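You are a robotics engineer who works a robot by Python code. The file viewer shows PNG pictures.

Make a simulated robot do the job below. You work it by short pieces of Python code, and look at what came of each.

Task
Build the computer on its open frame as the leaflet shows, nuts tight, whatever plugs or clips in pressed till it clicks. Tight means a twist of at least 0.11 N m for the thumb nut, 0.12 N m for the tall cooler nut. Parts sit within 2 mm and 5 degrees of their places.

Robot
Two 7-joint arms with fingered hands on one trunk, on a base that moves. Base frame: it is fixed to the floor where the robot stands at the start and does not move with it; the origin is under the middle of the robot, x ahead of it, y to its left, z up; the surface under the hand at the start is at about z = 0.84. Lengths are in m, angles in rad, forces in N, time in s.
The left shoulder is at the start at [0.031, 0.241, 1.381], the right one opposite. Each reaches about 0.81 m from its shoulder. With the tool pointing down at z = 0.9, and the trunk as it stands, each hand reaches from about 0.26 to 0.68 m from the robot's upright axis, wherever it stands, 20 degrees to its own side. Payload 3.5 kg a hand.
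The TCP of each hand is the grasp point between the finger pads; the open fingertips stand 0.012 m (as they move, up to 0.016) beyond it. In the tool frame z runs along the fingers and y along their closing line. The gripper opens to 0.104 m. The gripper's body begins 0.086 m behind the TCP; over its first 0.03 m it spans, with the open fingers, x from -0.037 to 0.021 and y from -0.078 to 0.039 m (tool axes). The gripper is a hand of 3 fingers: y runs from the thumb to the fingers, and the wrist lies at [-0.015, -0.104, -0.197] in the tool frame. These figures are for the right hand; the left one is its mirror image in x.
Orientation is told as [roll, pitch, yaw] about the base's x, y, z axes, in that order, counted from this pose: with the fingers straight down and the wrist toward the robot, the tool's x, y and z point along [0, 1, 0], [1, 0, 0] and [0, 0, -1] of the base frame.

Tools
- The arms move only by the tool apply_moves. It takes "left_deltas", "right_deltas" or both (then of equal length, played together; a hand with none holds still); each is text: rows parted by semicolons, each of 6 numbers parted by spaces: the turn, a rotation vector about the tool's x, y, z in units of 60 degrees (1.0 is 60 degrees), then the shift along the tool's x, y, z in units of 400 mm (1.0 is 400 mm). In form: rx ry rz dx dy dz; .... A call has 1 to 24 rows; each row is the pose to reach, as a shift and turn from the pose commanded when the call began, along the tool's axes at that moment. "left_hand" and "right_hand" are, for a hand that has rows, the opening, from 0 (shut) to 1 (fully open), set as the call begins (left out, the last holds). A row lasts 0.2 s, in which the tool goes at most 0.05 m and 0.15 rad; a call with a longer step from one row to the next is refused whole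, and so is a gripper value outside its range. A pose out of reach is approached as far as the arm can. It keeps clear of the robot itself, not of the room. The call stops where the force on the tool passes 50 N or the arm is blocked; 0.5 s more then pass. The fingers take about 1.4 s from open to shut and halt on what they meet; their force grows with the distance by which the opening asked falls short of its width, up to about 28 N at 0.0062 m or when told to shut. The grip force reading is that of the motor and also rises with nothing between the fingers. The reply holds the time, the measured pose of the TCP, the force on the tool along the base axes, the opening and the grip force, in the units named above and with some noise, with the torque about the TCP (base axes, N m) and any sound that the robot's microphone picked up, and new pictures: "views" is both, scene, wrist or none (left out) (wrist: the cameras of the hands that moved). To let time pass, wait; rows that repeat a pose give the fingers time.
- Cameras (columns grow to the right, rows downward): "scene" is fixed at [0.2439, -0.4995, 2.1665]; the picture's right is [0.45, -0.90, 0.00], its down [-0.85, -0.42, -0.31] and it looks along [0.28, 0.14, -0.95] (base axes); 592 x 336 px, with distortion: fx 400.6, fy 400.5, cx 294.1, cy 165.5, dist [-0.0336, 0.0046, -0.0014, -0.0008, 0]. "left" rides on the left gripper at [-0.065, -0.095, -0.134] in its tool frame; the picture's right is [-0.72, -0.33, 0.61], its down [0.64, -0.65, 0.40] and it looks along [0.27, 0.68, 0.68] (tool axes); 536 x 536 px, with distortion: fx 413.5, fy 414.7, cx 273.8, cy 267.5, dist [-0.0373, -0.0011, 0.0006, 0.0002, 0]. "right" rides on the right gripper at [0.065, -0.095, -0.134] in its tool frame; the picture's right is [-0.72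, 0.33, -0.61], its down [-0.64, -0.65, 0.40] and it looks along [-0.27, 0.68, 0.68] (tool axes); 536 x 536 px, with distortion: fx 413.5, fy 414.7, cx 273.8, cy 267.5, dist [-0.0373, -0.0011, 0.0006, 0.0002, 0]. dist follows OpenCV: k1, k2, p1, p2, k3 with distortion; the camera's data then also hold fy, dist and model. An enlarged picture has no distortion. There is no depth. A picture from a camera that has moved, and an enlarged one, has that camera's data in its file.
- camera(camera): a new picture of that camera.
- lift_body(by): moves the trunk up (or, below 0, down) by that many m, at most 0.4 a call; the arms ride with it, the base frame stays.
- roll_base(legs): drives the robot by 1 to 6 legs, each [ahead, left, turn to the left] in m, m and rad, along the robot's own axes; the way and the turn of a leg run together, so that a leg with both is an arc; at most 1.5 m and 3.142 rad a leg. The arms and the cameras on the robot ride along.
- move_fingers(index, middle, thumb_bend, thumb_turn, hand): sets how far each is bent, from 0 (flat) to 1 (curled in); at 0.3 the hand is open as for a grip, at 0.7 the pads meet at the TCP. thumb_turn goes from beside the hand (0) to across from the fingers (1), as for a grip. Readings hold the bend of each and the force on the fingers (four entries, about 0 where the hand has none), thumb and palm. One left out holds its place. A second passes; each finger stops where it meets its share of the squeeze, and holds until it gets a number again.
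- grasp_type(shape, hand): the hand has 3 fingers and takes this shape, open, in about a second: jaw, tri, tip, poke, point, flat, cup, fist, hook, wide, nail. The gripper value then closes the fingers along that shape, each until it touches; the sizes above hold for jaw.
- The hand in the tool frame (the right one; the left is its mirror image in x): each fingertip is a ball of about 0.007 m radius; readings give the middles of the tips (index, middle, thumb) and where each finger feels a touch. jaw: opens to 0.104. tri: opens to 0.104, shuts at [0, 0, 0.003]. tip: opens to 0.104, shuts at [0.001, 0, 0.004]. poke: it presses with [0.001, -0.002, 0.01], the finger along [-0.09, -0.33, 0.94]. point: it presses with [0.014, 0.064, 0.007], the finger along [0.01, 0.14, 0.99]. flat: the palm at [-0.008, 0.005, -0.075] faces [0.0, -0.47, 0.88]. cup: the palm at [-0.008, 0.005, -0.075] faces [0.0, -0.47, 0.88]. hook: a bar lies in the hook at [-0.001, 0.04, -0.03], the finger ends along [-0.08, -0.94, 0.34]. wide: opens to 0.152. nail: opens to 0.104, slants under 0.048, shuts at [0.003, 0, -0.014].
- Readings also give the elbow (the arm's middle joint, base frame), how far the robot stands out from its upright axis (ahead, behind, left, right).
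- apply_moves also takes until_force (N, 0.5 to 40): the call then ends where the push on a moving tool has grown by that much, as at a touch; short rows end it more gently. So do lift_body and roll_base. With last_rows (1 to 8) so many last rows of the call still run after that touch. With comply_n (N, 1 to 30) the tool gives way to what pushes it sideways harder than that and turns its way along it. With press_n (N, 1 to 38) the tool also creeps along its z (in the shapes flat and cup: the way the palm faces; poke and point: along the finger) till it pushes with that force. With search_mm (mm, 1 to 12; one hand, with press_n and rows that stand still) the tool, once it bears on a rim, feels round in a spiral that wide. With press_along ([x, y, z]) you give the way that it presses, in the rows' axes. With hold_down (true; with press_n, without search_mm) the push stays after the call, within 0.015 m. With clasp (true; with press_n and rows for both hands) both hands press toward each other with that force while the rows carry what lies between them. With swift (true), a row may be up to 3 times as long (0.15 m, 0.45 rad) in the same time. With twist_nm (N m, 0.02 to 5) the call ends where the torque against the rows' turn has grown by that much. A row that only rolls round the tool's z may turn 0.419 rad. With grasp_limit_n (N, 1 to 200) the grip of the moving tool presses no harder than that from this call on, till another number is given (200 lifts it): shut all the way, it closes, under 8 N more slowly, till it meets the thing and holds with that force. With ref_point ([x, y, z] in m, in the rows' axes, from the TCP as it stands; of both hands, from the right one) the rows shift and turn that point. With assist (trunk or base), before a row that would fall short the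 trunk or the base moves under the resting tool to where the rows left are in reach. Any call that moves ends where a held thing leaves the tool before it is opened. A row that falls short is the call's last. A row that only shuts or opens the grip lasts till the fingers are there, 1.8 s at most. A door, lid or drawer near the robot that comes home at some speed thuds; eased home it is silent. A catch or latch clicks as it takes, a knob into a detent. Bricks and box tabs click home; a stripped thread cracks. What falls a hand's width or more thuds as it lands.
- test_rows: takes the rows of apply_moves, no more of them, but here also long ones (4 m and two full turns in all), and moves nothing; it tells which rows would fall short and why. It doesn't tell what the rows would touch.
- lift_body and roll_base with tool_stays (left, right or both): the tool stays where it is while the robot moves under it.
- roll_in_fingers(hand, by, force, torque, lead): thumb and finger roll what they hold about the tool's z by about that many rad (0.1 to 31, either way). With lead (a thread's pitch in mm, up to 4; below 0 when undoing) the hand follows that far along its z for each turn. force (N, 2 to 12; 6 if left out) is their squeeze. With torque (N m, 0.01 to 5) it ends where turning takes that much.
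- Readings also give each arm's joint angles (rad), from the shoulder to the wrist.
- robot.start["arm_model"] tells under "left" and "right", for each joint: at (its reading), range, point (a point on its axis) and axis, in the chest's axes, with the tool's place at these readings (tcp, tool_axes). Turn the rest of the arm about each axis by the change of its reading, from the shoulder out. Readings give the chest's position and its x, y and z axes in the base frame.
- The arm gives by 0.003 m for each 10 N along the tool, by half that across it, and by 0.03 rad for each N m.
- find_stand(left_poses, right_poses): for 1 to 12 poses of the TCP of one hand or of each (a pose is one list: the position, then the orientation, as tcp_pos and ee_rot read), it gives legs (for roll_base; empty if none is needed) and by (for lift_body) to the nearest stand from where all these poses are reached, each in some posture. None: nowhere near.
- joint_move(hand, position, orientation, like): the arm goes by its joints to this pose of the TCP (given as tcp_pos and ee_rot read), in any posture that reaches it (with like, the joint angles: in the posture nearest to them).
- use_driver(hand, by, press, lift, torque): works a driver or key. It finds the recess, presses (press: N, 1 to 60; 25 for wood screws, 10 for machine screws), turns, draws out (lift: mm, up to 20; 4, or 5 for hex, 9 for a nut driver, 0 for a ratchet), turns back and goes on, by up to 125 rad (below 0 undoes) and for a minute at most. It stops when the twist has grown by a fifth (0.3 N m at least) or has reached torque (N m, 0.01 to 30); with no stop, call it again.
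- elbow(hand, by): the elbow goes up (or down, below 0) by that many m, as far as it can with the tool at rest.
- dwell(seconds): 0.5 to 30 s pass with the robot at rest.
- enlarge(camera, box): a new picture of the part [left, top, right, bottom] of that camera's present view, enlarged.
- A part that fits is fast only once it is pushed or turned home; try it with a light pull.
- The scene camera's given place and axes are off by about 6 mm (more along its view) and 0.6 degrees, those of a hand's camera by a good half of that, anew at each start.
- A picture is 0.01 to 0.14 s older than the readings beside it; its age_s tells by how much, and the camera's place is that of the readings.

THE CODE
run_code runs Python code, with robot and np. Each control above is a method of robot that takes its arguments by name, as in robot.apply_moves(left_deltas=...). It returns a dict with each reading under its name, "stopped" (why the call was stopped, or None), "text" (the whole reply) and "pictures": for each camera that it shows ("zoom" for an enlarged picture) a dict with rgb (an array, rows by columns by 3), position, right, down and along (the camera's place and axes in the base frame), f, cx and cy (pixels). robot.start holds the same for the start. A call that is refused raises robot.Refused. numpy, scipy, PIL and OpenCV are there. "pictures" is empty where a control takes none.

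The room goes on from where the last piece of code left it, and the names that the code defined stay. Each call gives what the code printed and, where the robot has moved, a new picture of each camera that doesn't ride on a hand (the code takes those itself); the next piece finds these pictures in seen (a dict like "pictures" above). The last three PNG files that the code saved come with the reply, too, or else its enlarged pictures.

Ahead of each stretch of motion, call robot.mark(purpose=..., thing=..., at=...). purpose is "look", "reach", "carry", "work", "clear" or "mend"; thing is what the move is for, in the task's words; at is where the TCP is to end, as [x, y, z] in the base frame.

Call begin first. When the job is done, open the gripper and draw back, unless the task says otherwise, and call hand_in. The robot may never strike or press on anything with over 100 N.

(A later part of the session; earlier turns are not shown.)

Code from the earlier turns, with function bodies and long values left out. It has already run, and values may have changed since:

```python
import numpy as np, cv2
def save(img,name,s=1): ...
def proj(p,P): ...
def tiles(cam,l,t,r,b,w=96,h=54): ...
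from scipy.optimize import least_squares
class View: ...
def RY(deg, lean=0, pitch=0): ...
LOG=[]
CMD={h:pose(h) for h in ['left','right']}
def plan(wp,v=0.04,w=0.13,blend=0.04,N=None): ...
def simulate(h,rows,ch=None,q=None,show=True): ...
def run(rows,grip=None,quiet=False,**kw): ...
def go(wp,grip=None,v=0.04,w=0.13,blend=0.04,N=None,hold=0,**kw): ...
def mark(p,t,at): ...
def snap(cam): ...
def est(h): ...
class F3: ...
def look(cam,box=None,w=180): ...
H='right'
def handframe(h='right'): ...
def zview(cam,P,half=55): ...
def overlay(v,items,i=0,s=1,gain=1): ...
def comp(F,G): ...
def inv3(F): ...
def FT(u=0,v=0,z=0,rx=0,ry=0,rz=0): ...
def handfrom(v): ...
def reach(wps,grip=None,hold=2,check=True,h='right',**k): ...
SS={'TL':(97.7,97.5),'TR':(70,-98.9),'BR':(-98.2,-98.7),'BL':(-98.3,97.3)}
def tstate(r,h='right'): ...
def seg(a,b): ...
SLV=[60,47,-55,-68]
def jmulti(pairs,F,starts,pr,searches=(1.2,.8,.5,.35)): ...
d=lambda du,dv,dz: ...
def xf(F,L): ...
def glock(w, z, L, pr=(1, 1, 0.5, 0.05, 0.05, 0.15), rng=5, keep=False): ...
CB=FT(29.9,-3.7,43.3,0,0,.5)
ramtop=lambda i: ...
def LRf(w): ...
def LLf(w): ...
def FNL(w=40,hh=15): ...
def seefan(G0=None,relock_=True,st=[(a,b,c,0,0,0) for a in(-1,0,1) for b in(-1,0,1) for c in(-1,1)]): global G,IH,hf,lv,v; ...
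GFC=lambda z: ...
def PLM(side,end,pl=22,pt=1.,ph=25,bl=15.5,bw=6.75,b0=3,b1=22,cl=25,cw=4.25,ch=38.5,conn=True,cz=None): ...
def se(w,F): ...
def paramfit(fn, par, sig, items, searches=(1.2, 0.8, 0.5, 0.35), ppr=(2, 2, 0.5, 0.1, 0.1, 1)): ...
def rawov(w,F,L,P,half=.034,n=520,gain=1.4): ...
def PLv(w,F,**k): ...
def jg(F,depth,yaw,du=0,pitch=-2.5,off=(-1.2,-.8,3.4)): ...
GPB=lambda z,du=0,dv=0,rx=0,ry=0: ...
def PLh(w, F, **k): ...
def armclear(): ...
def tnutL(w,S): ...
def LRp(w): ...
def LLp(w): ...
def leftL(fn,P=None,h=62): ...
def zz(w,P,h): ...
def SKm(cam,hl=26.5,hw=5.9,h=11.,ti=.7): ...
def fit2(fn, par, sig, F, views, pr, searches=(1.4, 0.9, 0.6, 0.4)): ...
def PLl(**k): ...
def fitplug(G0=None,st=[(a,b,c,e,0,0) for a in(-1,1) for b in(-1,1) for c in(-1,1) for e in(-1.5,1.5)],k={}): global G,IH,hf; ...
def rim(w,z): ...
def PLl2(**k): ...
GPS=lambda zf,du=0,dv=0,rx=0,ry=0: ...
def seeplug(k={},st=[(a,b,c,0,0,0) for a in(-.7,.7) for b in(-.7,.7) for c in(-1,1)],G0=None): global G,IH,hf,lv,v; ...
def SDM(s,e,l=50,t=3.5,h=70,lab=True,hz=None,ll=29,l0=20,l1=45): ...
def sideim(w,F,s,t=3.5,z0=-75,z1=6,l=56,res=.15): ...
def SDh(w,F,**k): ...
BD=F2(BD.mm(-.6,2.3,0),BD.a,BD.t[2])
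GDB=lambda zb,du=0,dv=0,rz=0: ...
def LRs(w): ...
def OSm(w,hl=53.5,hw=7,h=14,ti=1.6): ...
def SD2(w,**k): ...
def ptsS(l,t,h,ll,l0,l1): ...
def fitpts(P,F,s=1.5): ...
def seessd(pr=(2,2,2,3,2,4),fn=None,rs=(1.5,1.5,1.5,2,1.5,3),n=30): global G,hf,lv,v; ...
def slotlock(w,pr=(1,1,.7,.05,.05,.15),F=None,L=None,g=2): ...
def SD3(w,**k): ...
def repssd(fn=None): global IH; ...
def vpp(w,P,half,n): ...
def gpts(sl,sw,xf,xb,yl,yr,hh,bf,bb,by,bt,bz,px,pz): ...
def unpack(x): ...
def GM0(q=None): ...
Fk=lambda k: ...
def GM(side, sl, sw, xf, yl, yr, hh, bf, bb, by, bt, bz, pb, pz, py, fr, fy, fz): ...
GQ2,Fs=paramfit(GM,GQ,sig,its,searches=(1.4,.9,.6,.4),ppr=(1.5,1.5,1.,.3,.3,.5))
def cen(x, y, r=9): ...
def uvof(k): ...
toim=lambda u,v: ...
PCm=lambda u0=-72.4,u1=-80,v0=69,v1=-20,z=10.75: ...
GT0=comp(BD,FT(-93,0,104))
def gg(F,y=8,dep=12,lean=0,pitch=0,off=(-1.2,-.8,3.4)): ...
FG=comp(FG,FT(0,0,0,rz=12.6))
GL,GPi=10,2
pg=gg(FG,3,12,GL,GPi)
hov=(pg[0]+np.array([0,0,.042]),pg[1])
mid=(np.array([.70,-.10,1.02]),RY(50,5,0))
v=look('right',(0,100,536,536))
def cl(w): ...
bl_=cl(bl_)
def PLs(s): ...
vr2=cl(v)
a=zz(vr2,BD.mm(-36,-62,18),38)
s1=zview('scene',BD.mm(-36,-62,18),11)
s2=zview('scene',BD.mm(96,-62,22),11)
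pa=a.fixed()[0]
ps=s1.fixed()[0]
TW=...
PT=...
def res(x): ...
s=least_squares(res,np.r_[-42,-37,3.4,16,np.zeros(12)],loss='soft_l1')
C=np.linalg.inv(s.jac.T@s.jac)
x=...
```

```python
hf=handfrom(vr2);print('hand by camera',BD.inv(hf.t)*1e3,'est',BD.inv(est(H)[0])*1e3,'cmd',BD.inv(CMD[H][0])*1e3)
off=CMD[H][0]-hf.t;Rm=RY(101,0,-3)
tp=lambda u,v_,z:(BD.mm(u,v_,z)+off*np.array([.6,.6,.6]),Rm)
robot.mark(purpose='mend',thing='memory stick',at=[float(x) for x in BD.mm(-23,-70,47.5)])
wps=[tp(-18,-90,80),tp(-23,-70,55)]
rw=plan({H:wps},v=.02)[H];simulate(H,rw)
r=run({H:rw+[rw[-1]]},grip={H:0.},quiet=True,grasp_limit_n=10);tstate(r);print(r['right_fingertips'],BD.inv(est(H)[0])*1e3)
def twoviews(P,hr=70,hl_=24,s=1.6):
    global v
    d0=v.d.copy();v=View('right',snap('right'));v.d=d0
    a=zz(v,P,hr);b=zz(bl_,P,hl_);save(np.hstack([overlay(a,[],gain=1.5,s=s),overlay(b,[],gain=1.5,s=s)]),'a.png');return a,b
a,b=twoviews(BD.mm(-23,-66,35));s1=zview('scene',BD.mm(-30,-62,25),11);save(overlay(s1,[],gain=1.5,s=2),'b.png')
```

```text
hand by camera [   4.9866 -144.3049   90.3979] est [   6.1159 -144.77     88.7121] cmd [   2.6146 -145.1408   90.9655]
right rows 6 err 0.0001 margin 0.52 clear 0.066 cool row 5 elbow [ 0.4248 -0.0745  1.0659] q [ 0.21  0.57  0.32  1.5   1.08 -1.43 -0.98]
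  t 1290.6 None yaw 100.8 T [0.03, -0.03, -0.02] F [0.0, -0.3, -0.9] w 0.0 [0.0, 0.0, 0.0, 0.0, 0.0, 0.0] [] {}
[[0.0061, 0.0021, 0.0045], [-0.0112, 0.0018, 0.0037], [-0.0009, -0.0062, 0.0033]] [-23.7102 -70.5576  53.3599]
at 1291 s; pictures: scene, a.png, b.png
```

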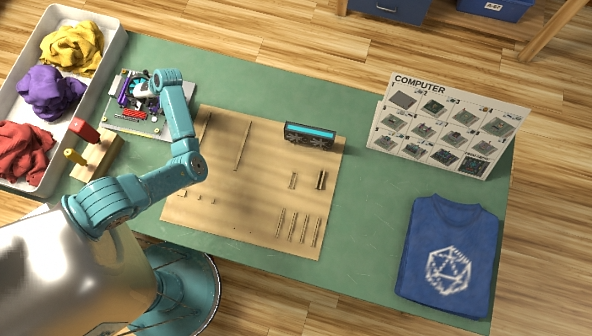

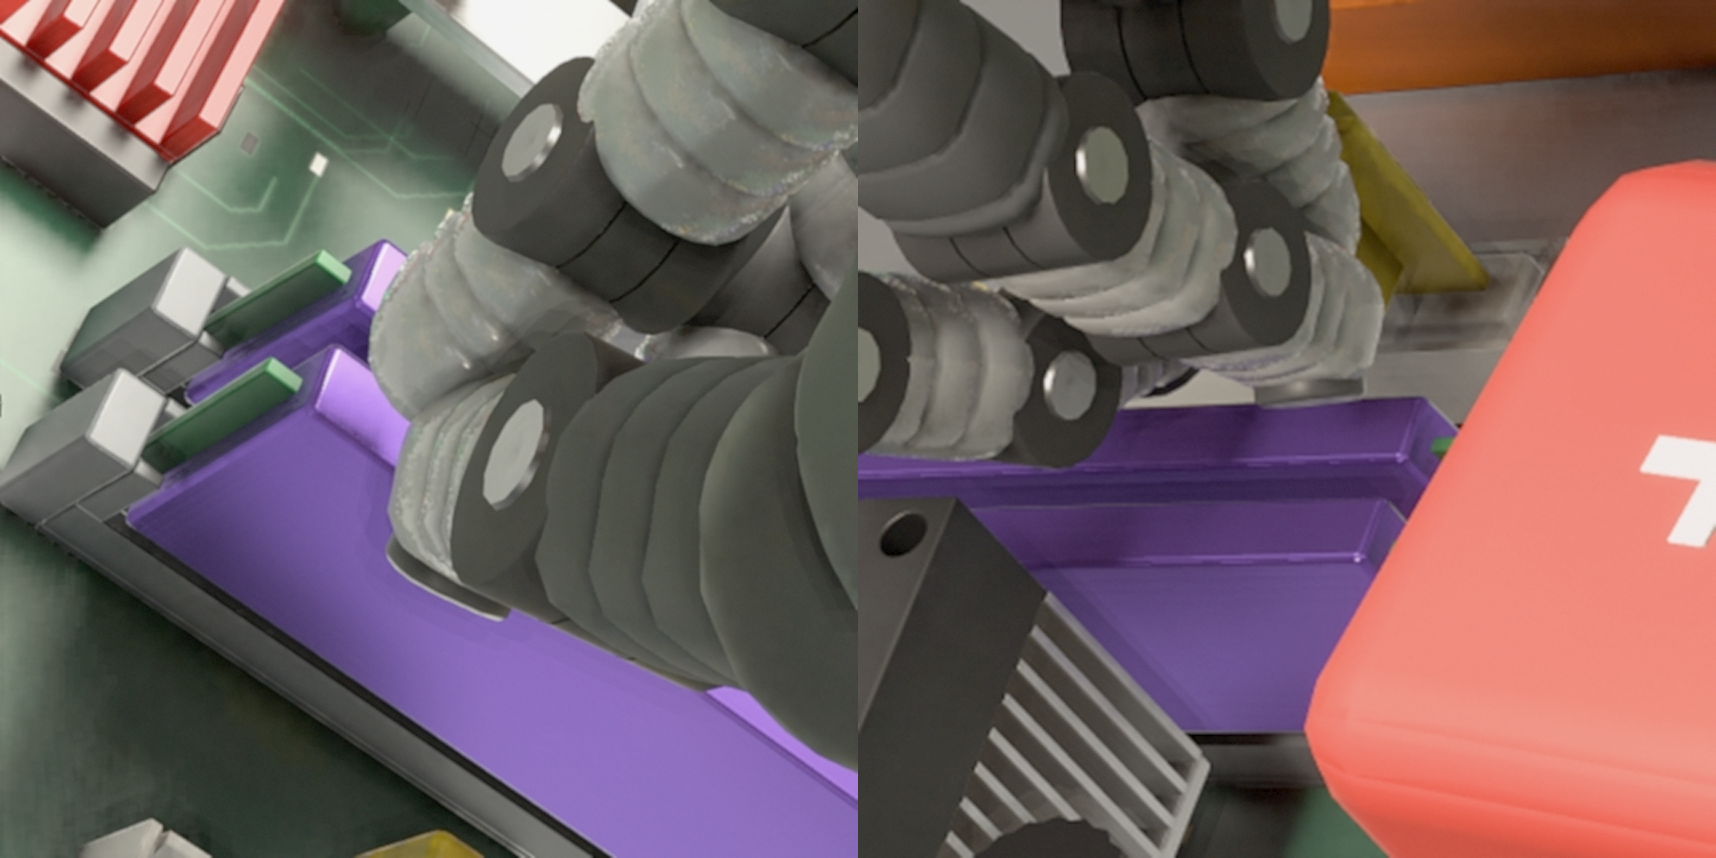

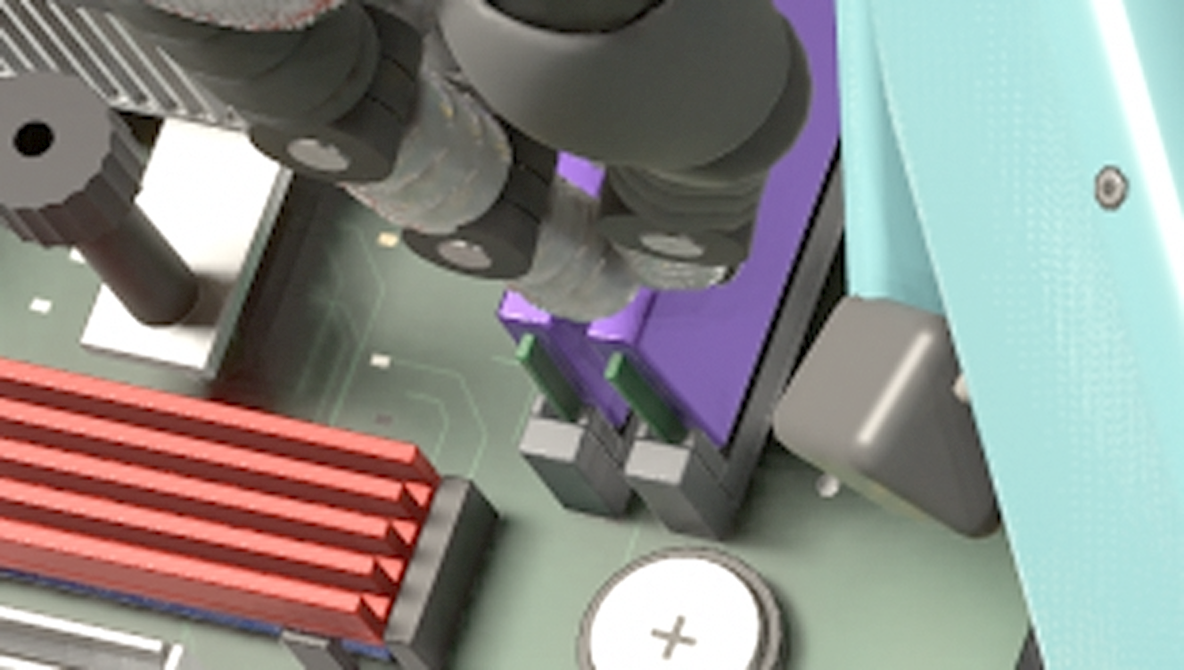

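```python
x,R_=CMD[H]
rows=[(x+d(0,0,-z),R_) for z in(2.5,4,5.5,7,8.5,10)]
r=run({H:rows},quiet=True,until_force=4);tstate(r);print(r['right_fingertips'],BD.inv(est(H)[0])*1e3,BD.inv(CMD[H][0])*1e3)
a,b=twoviews(BD.mm(-23,-66,35))
```

```text
t 1292.6 stopped in row 6 (right hand): the force on the tool changed by as much as was asked; the commanded pose now lies on the row's line, as far along as the tool got yaw 100.8 T [0.02, 0.02, -0.02] F [-0.2, 0.4, 1.0] w 0.0 [0.0, 0.0, 0.0, 0.0, 0.0, 0.0] [] {}
[[0.0054, 0.0034, 0.0039], [-0.0117, 0.0014, 0.0036], [-0.0002, -0.0053, 0.0019]] [-24.2324 -71.6346  45.5831] [-24.0401 -72.4644  45.9655]
at 1293 s; pictures: scene, a.png
```

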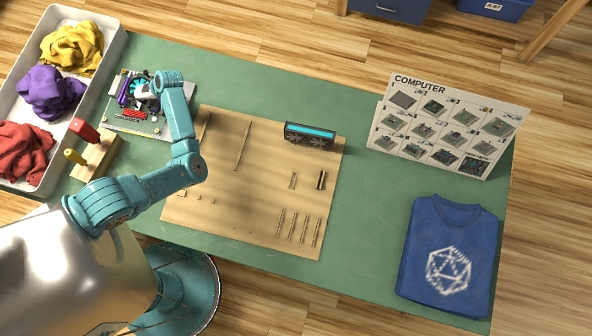

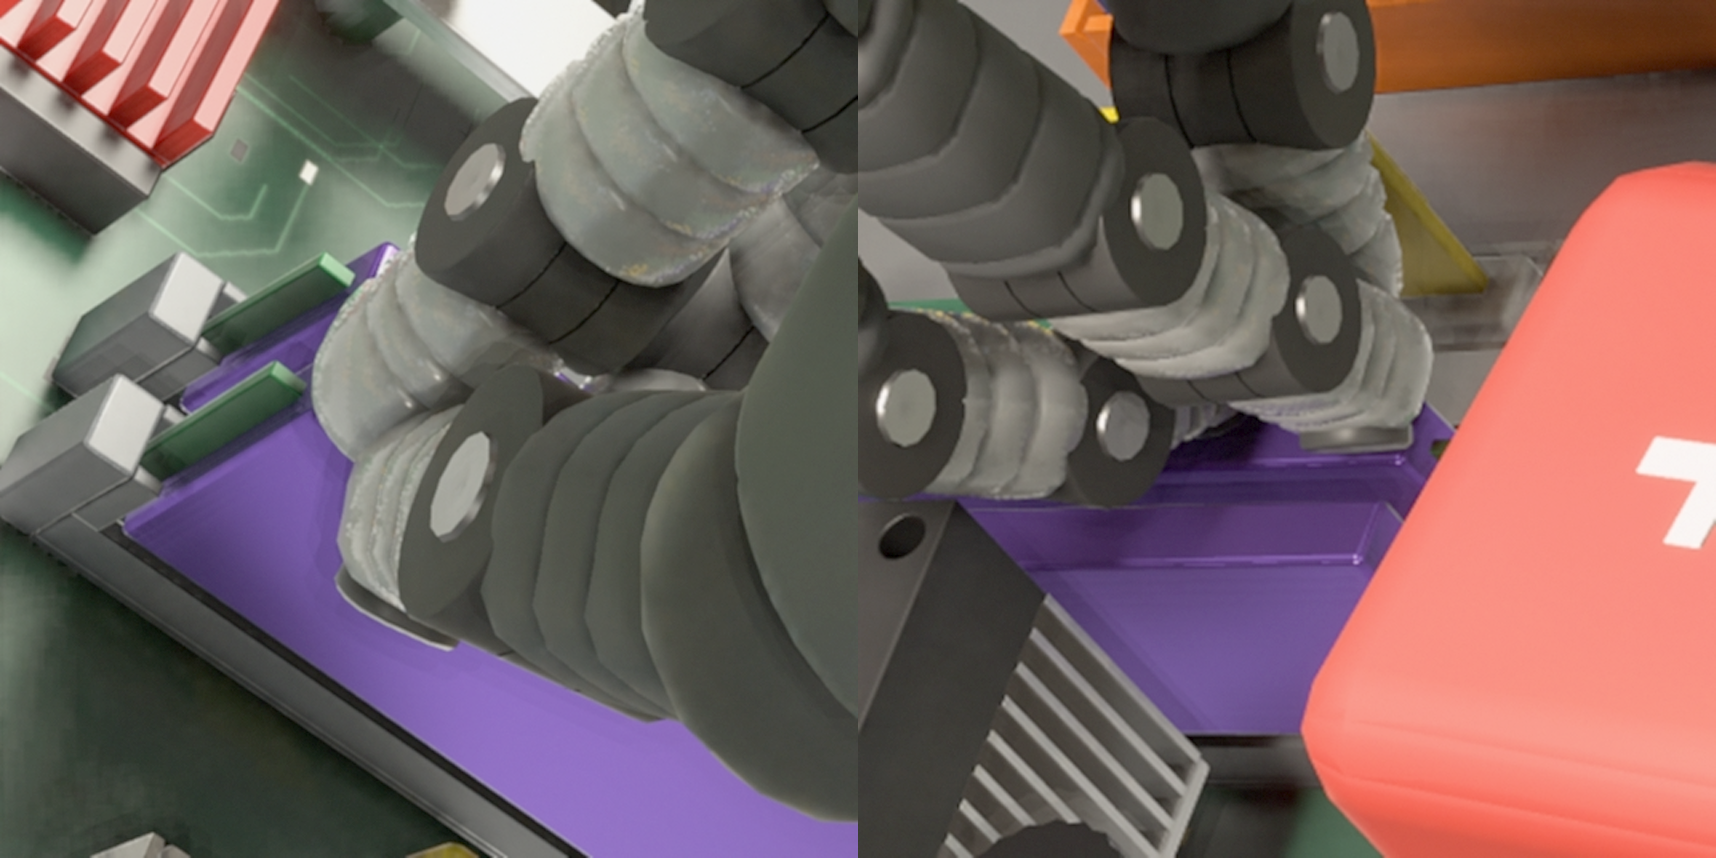

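```python
x,R_=CMD[H]
rows=[(x+d(0,0,-1.3),R_),(x+d(0,0,-2),R_)]+[(x+d(0,-y,-2),R_) for y in(.8,1.6,2.4,2.8)]
r=run({H:rows},quiet=True,until_force=9);tstate(r);print(r['right_fingertips'],BD.inv(est(H)[0])*1e3,BD.inv(CMD[H][0])*1e3)
a,b=twoviews(BD.mm(-23,-66,35))
```

```text
t 1294.1 None yaw 100.8 T [0.02, 0.04, 0.03] F [-0.9, 0.2, 4.1] w 0.0 [0.0, 0.0, 0.0, 0.0, 0.0, 0.0] [] {}
[[0.0054, 0.0034, 0.0039], [-0.0117, 0.0014, 0.0036], [-0.0002, -0.0053, 0.0019]] [-25.3973 -72.3184  46.2011] [-24.0401 -75.2644  43.9655]
at 1294 s; pictures: scene, a.png
```

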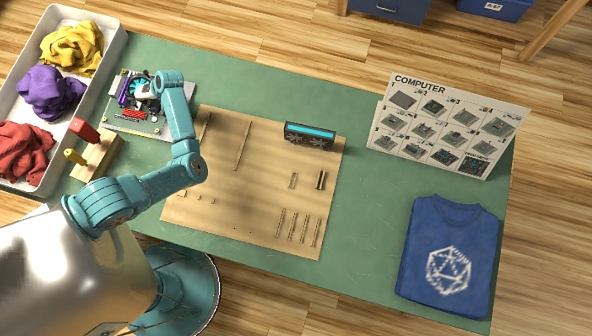

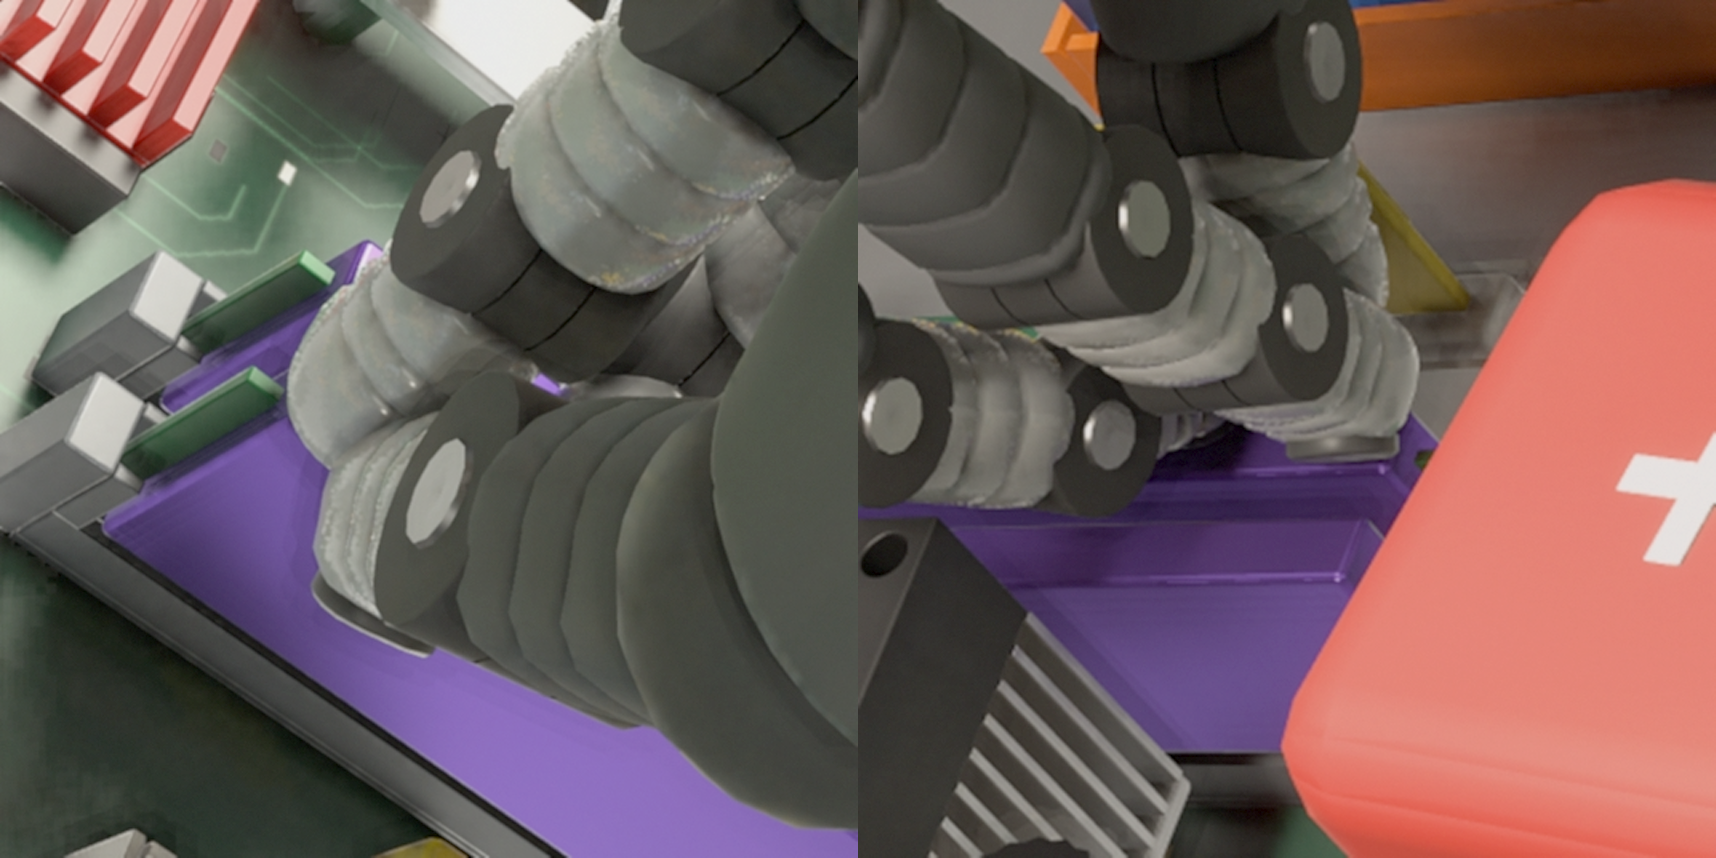

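```python
x,R_=CMD[H]
rows=[(x+d(0,-.8,0),R_),(x+d(0,-.8,3),R_),(x+d(0,-.8,12),R_),(x+d(0,-4,35),R_)]
r=run({H:rows},quiet=True);tstate(r)
mark('reach','graphics card',pg[0])
x,R_=CMD[H]
wps=[(x+d(0,-25,45),RY(98,0,-2)),mid,(hov[0]+[0,.01,.025],hov[1]),hov]
r=reach(wps,grip=.52,hold=2,grasp_limit_n=16,quiet=True);tstate(r)
b=zz(bl_,BD.mm(-10,-70,30),24)
vG=look('right',(0,60,536,536));save(np.hstack([overlay(b,[],gain=1.5,s=1.6),overlay(vG,[(FG,GM('F',**GQ2))],gain=1.5,s=1.6)]),'a.png')
```

```text
t 1295.4 None yaw 100.8 T [0.02, 0.0, 0.04] F [0.2, 0.2, -0.3] w 0.0 [0.0, 0.0, 0.1, 0.0, 0.1, 0.1] [] {}
right rows 17 err 0.0000 margin 0.39 clear 0.087 gpuL row 16 elbow [ 0.4139 -0.243   1.1528] q [-0.44  0.84  1.7   0.91  0.93 -1.4  -0.66]
  err right [-0.   4.3 -1.9  1.2  2.8  2.3]
  t 1299.3 None yaw 13.1 T [-0.01, 0.01, 0.02] F [-0.3, 0.4, -0.2] w 0.052 [0.0, 0.0, 0.0, 0.0, 0.0, 0.0] [] {}
at 1299 s; pictures: scene, a.png
```

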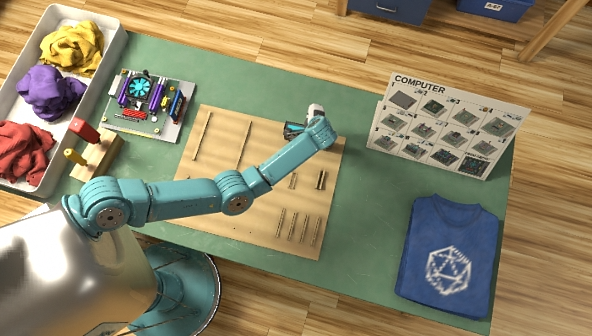

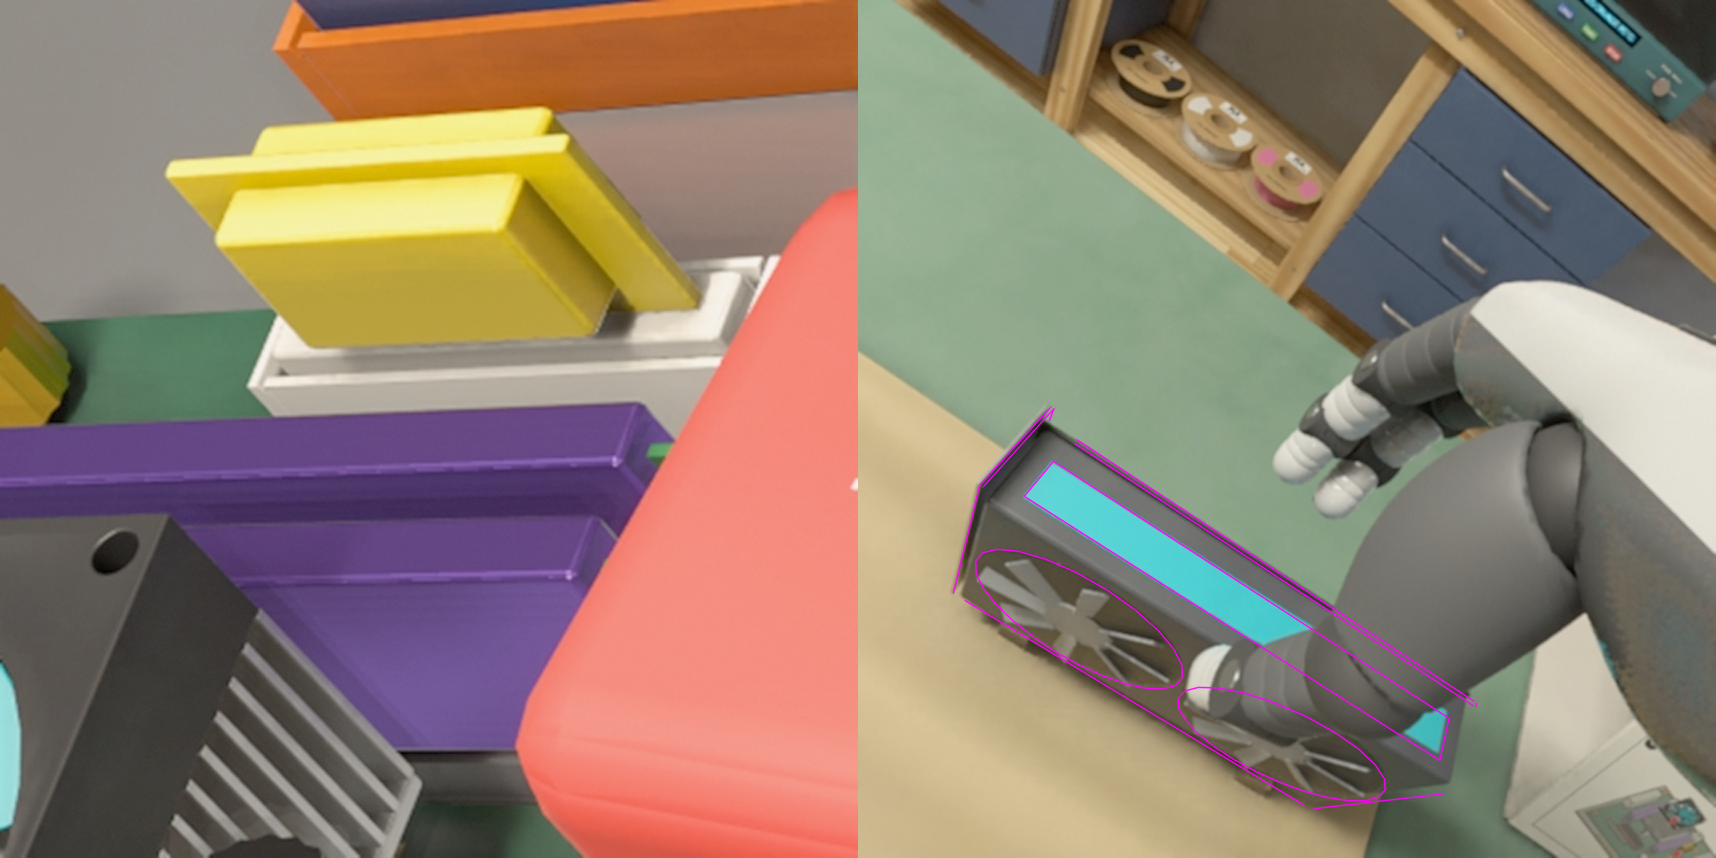

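```python
GQ3={**{k:float(x) for k,x in GQ2.items()},'pb':17.6,'pz':-.35,'py':-83.5,'by':85.5,'bt':6.8}
g=type('g',(),GQ3)
def arc(cy,a0,a1,n=14): a=np.radians(np.linspace(a0,a1,n));return np.c_[np.full(n,g.xf),cy+g.fr*np.cos(a),g.fz+g.fr*np.sin(a)]
def GMr(y0=5,rend=True):
    L=[np.array([[-g.sw,y0,0],[-g.sw,g.sl,0],[g.sw,g.sl,0],[g.sw,y0,0]]),seg((g.pb,80,g.pz),(g.pb,y0+5,g.pz)),seg((g.bf,g.by+.4,g.bt),(g.bb,g.by+.4,g.bt)),seg((g.bf,g.by+.4,g.bt-1),(g.bf,g.by+.4,g.bz+1)),seg((g.xf,78,-g.hh),(g.xf,-30,-g.hh)),arc(g.fy,-150,150,24)]
    if rend: L+=[np.array([[-g.sw,-67,0],[-g.sw,-g.sl,0],[g.sw,-g.sl,0]]),arc(-g.fy,150,270,10)]
    return L
G=jmulti([(vG,GMr())],FG,[(a,b,0) for a in(-1.5,0,1.5) for b in(-2,0,2)],(3,3,2,.3,.3,1.5),(1.6,1.,.6,.4));print(G,comp(inv3(FG),G))
print('hand: cam',handfrom(vG).t,'est',est(H)[0],'cmd',CMD[H][0])
save(overlay(zz(vG,G.mm(0,0,-30),215),[(G,GMr())],gain=1.5,s=2.2),'a.png')
```

```text
scores [412, 408, 350, 345, 345, 344, 313, 274, 146]
F3 t=[ 735.78 -321.07  951.86] rpy=[ 0.19 -0.21 13.43] F3 t=[ 1.22  0.06 -1.14] rpy=[ 0.19 -0.21  0.83]
hand: cam [ 0.7359 -0.3122  0.9848] est [ 0.7364 -0.313   0.9846] cmd [ 0.7364 -0.3173  0.9865]
at 1299 s; pictures: a.png
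```

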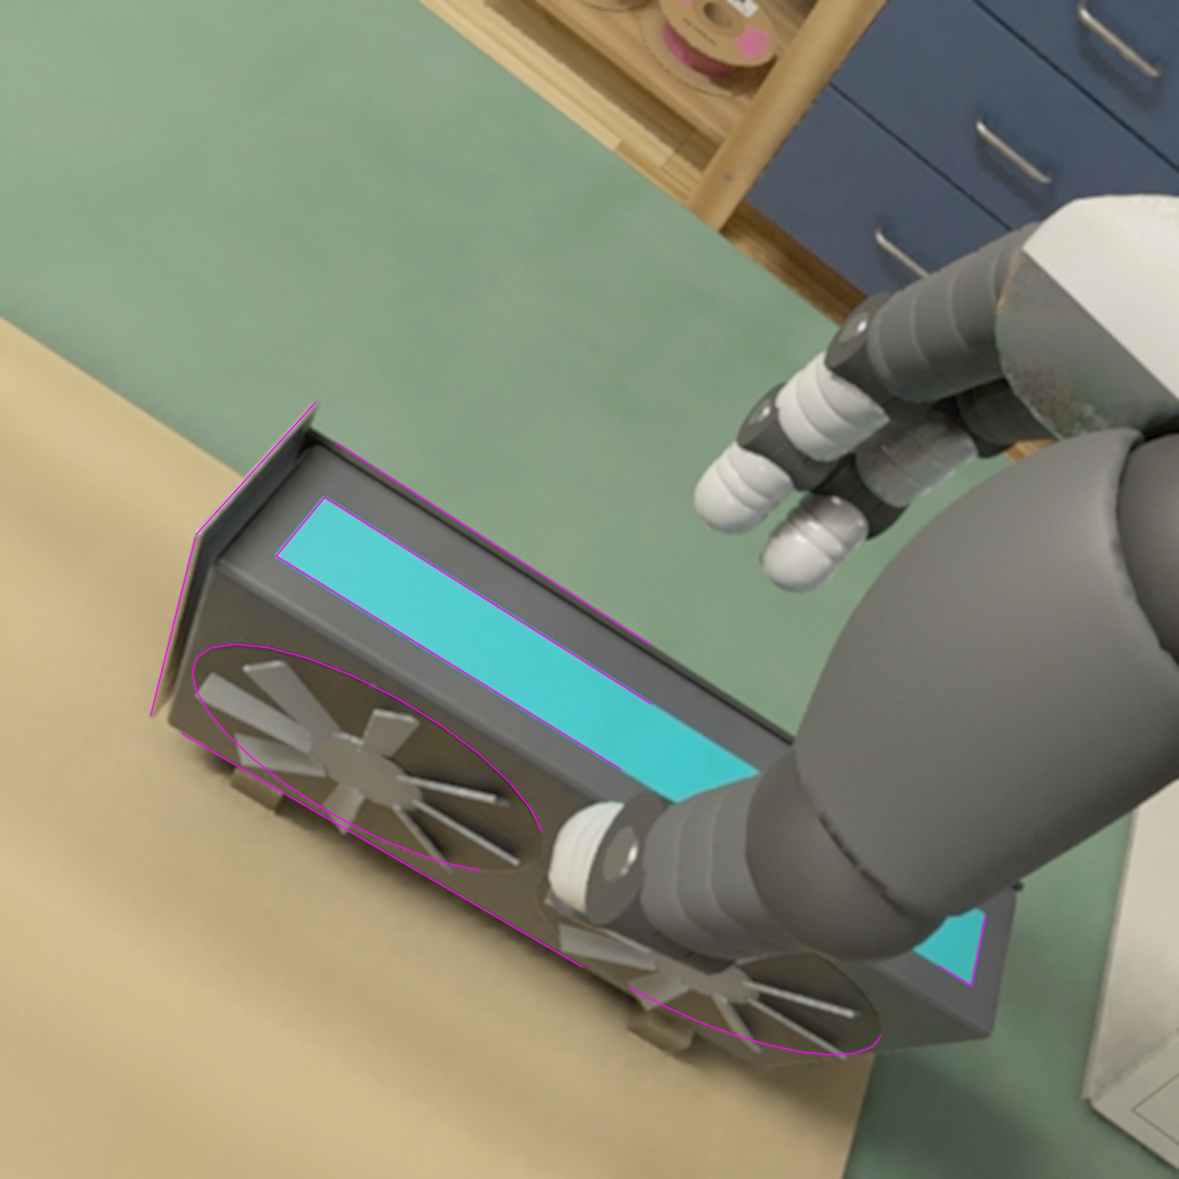

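```python
FG=comp(F3(G.t,np.eye(3)),FT(0,0,0,rz=13.4))
def leftview():
    w=View('left',snap('left'));uv=proj(w.fixed()[0],np.array([BD.mm(x,y,z) for x in(-125,40) for y in(-20,125) for z in(0,60)]+[BD.mm(-110,y,125) for y in(-85,90)]+[BD.mm(-75,y,150) for y in(-85,90)]));l,t=uv.min(0)-4;r_,b_=uv.max(0)+4
    o=View('left',tiles('left',l,t,r_,b_,w=62,h=62));return o
lv=leftview();lv.d=bl_.d.copy()
def EL(w): return tnutL(w,SS['BL'])+ramtop(0)+ramtop(1)+[seg((-108,110,0),(-25,110,0)),seg((-110,108,0),(-110,88,0))]+xf(CB,[seg((-39.6,40,0),(25,40,0)),seg((-39.6,40,-1),(-39.6,40,-20))])
glock(lv,zview('left',BD.mm(-30,65,20),62),EL(lv),pr=(1,1,.5,.05,.05,.15))
z=zz(lv,BD.mm(-45,60,20),64);save(overlay(z,[(BD,EL(lv)),(BD,PCm())],gain=1.5,s=2.6),'a.png')
```

```text
glock left [(0.25, 0.5, 43.2), (-2.75, 0.5, 35.2), (-5.0, 0.5, 35.1)] F3 t=[-0.49  0.64  0.26] rpy=[ 0.02  0.03 -0.03]
at 1299 s; pictures: a.png
```

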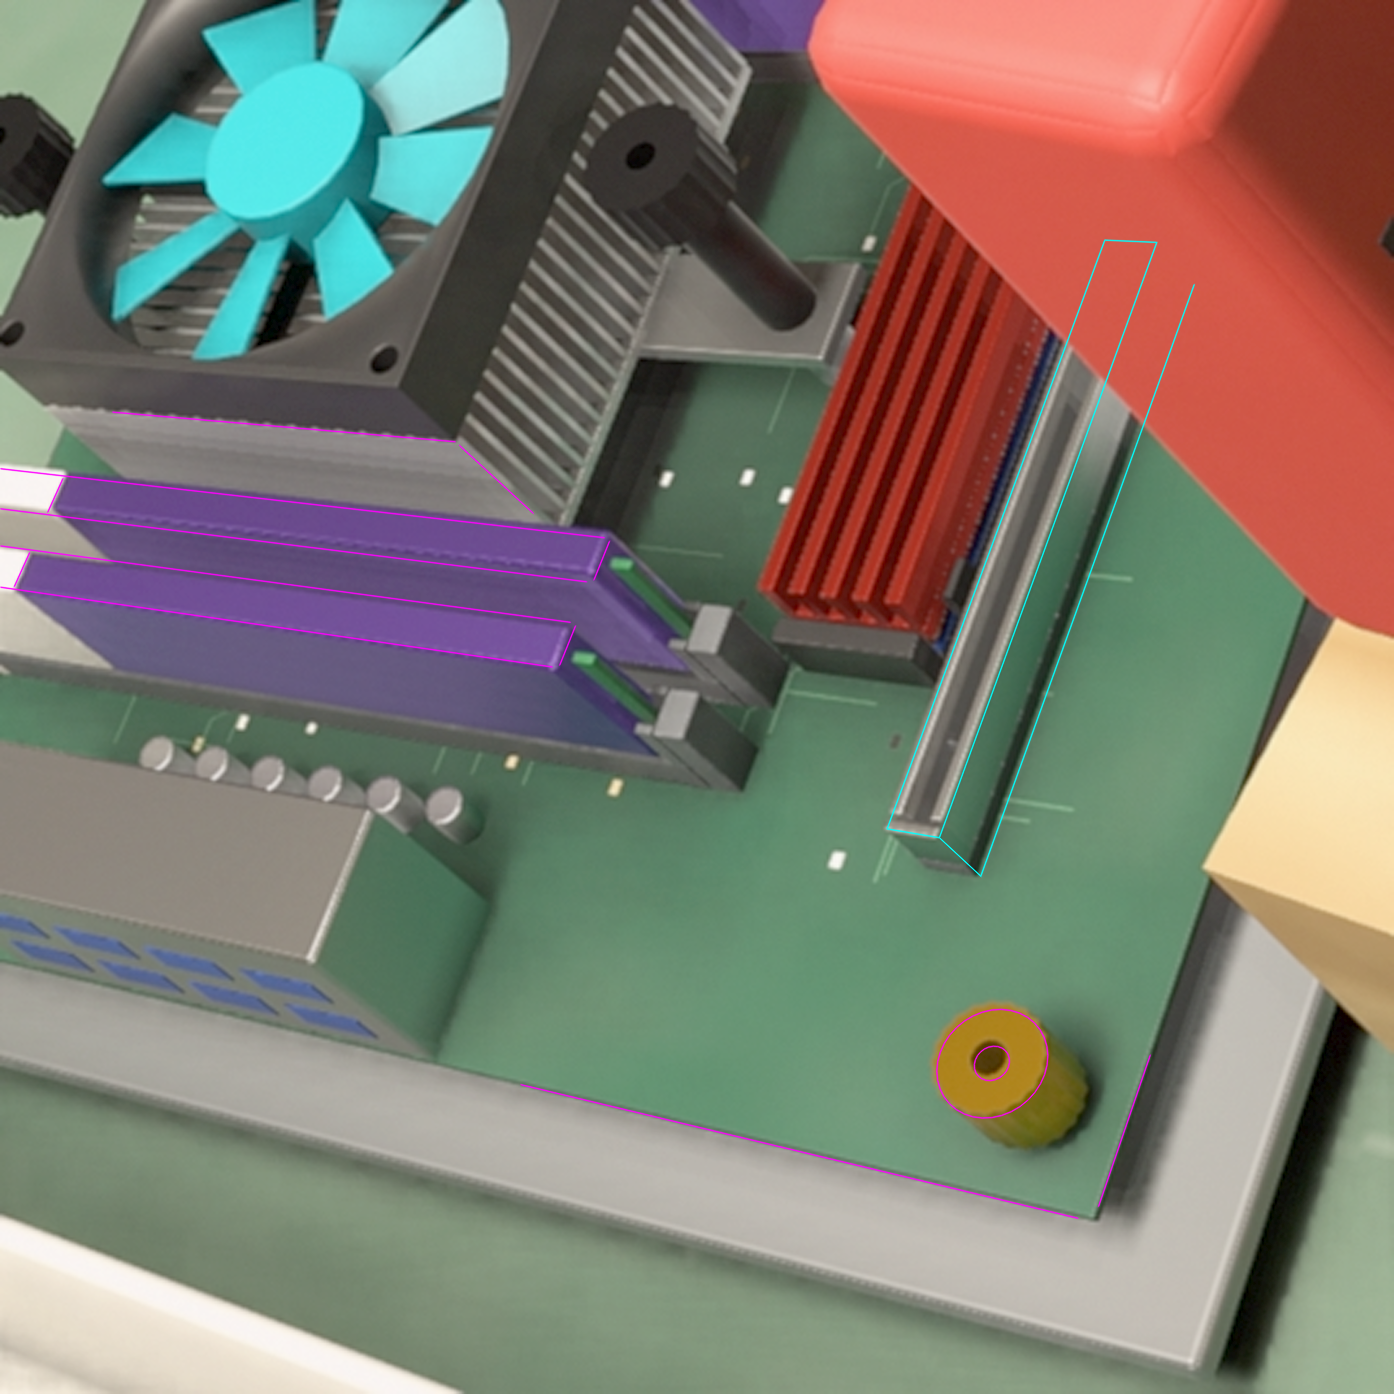

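```python
lvG0=lv
pg=gg(FG,3,12,GL,GPi);e=est(H)[0]-CMD[H][0];tg=(pg[0]-.6*e,pg[1]);print(pg[0],e)
r=go({H:[tg]},v=.012,quiet=True,until_force=5);tstate(r)
hf=handframe();print('tips in card frame',[np.round(FG.inv(est(H)[0]+est(H)[1]@np.array(t))*1e3,1).tolist() for t in r['right_fingertips']])
```

```text
[ 0.7375 -0.317   0.9434] [-0.      0.0043 -0.0019]
  t 1301.5 None yaw 13.8 T [-0.04, 0.01, 0.01] F [0.5, 0.1, 0.1] w 0.052 [0.0, 0.1, 0.0, 0.0, 0.1, 0.0] [] {}
tips in card frame [[37.6, 10.9, -13.4], [37.3, -7.4, -16.3], [-31.2, 3.9, -11.3]]
at 1302 s; pictures: scene
```

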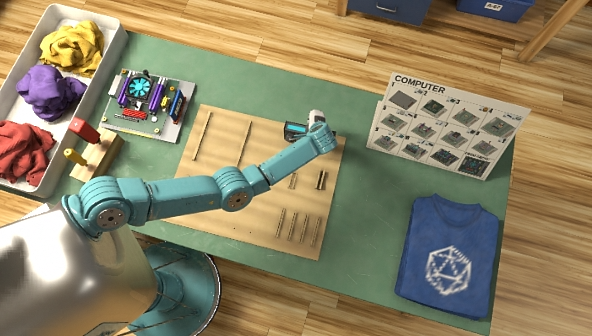

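```python
x,R_=CMD[H];x2=x-FG.R[:,0]*.0014
r=run({H:[(x2,R_)]*7},grip={H:0.},quiet=True,grasp_limit_n=16);tstate(r);print(r['right_fingertips'])
```

```text
t 1303.2 None yaw 13.8 T [0.01, -0.02, 0.02] F [0.4, -0.1, 0.3] w 0.0271 [9.4, 5.5, 0.0, 0.0, 15.0, 0.0] [[6.2, 17.3, 4.4], [-11.1, 17.5, 4.6], [0.0, -15.5, 3.1]] {}
[[0.0064, 0.0208, 0.0045], [-0.0117, 0.021, 0.0045], [0.0002, -0.019, 0.0033]]
at 1303 s; pictures: scene
```

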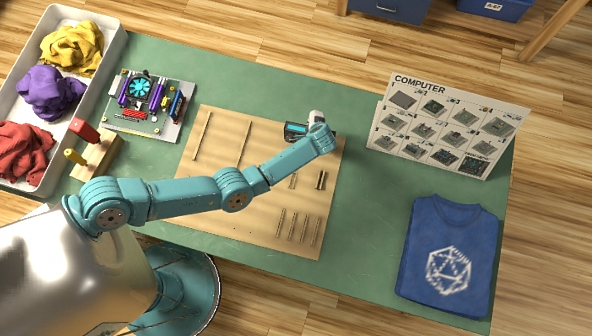

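```python
hf=handframe();IHg0=comp(inv3(hf),FG)
mark('carry','graphics card',gg(GT0,3,12,GL,GPi)[0])
x,R_=CMD[H]
r=run({H:[(x+[0,0,z],R_) for z in(.003,.01,.022,.04,.06,.075,.08)]},quiet=True);tstate(r);print(r['right_fingertips'])
hf=handframe();v=look('right',(0,60,536,536));hf=handfrom(v);G=comp(hf,IHg0)
G=jmulti([(v,GMr(10,False))],G,[(a,0,0,0,b,0) for a in(-1,0,1) for b in(-1.5,0,1.5)],(2,2,2,3,3,2),(2.,1.2,.7,.4));IH=comp(inv3(hf),G);print(G,'\n',IH,'\n',IHg0)
l2=zview('left',G.mm(0,0,-60),45)
save(np.hstack([overlay(zz(v,G.mm(0,0,-30),215),[(G,GMr(10,False))],gain=1.5,s=1.6),overlay(l2,[],gain=1.6,s=1.6)]),'a.png');print(G.inv(l2.pose()[0]))
```

```text
t 1305.0 None yaw 13.8 T [0.02, 0.03, 0.01] F [0.7, -0.1, -3.7] w 0.0269 [9.3, 5.8, 0.1, 0.0, 15.0, 0.0] [[6.8, 15.4, 4.1], [-12.1, 15.8, 3.6], [0.3, -16.1, 3.2]] {}
[[0.0064, 0.0208, 0.0045], [-0.0119, 0.0209, 0.0037], [0.0002, -0.019, 0.0033]]
  scores [303, 302, 301, 300, 300, 299, 295, 260, 257]
F3 t=[ 737.87 -323.19 1033.8 ] rpy=[ 1.45  0.01 13.6 ] 
 F3 t=[-1.85 -3.94  8.7 ] rpy=[-8.62 -2.02  0.31] 
 F3 t=[-2.25 -2.37  9.41] rpy=[-10.05  -2.09   0.06]
[-0.3953  0.8926  0.2914]
at 1305 s; pictures: scene, a.png
```

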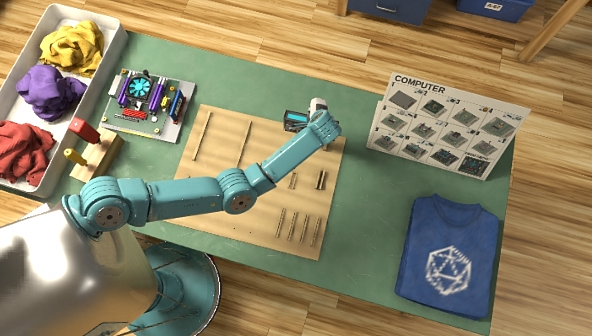

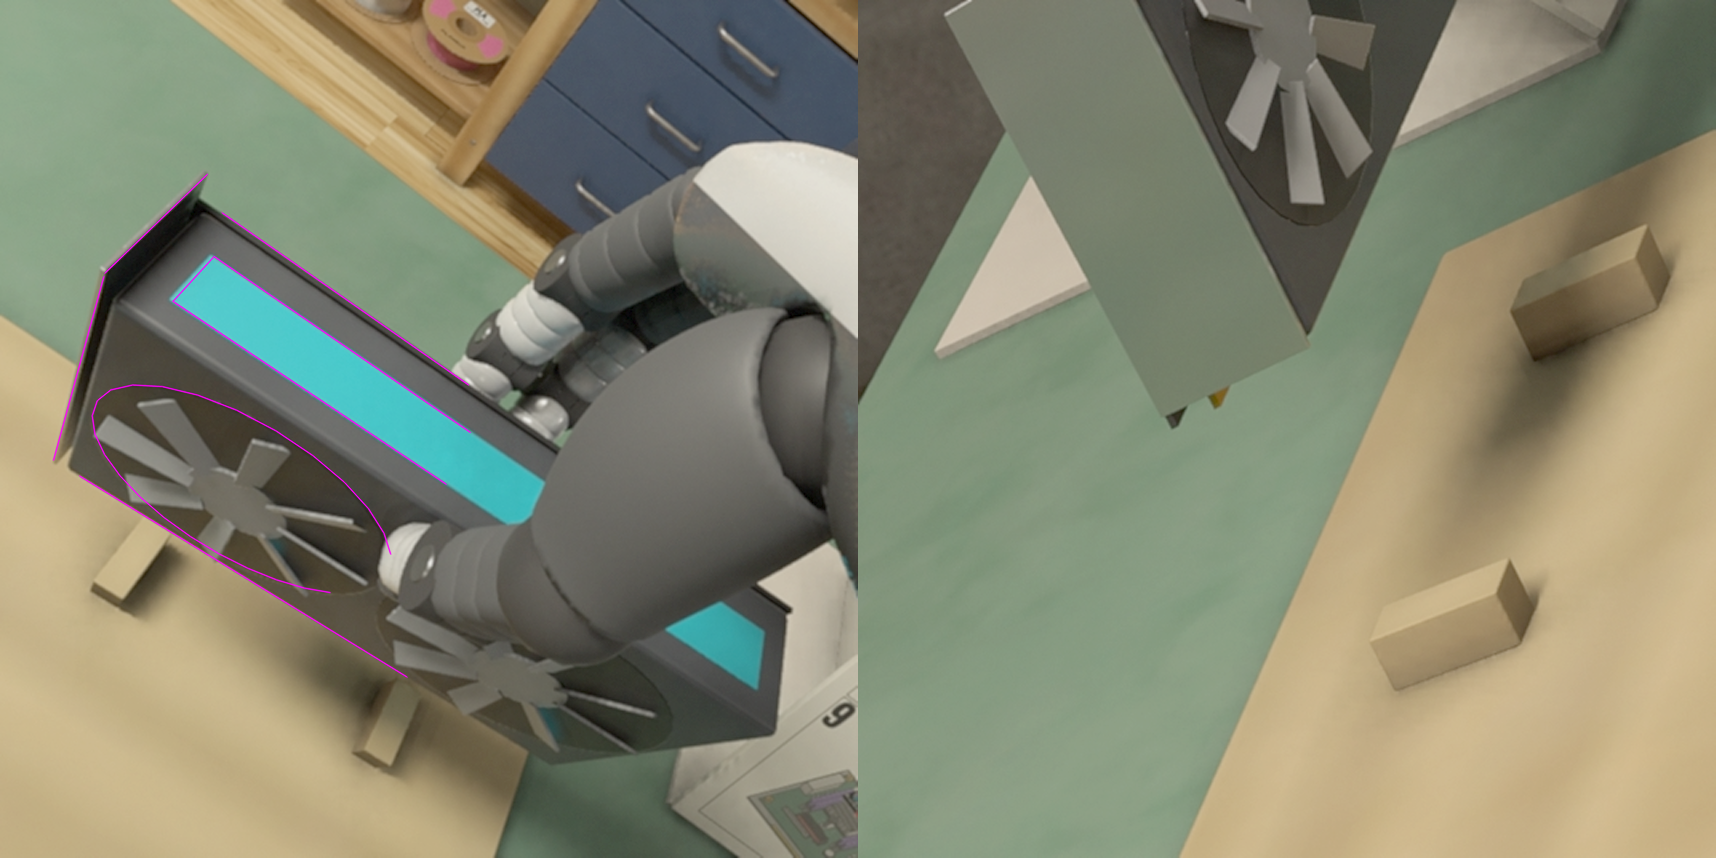

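```python
w=View('left',snap('left'));uv=proj(w.fixed()[0],np.array([G.mm(x,y,z) for x in(-15,18) for y in(-85,86) for z in(8,-110)]));l,t=uv.min(0)-6;r_,b_=uv.max(0)+6;print(l,t,r_,b_)
lg=View('left',tiles('left',max(l,0),max(t,0),min(r_,536),b_,w=45,h=45))
def GMl(): return [np.array([[g.bf,g.by,g.bt],[g.bb,g.by,g.bt],[g.bb,g.by,g.bz],[g.bf,g.by,g.bz],[g.bf,g.by,g.bt]]),np.array([[-g.sw,20,0],[-g.sw,60,0]]),seg((g.xf,78,-g.hh),(g.xf,-78,-g.hh)),arc(g.fy,-180,180,30)]
Gl=jmulti([(lg,GMl())],G,[(a,0,b) for a in(-4,-2,0,2,4) for b in(-4,-2,0,2,4)],(4,2,4,.3,.3,.3),(1.6,1.,.6,.4));print(comp(inv3(G),Gl))
P=Gl.mm(12,80,-95);save(np.hstack([rawov(lg,Gl,GMl(),Gl.mm(0,30,-45),.085,800,1.6),rawov(lg,Gl,GMl(),P,.02,800,1.6)]),'a.png');ppc=vpp(lg,P,.02,800)
```

```text
436.2092103389858 -64.56828503375561 513.4282900900818 56.942208486357345
  scores [223, 216, 216, 216, 187, 182, 176, 163, 139, 129, 128, 93, 92, 89, 89, 89, 40, 38, 38, 34, 26, 25, 25, 22, 20]
F3 t=[0.14 3.37 3.23] rpy=[-0.13  0.79  0.43]
at 1305 s; pictures: a.png
```

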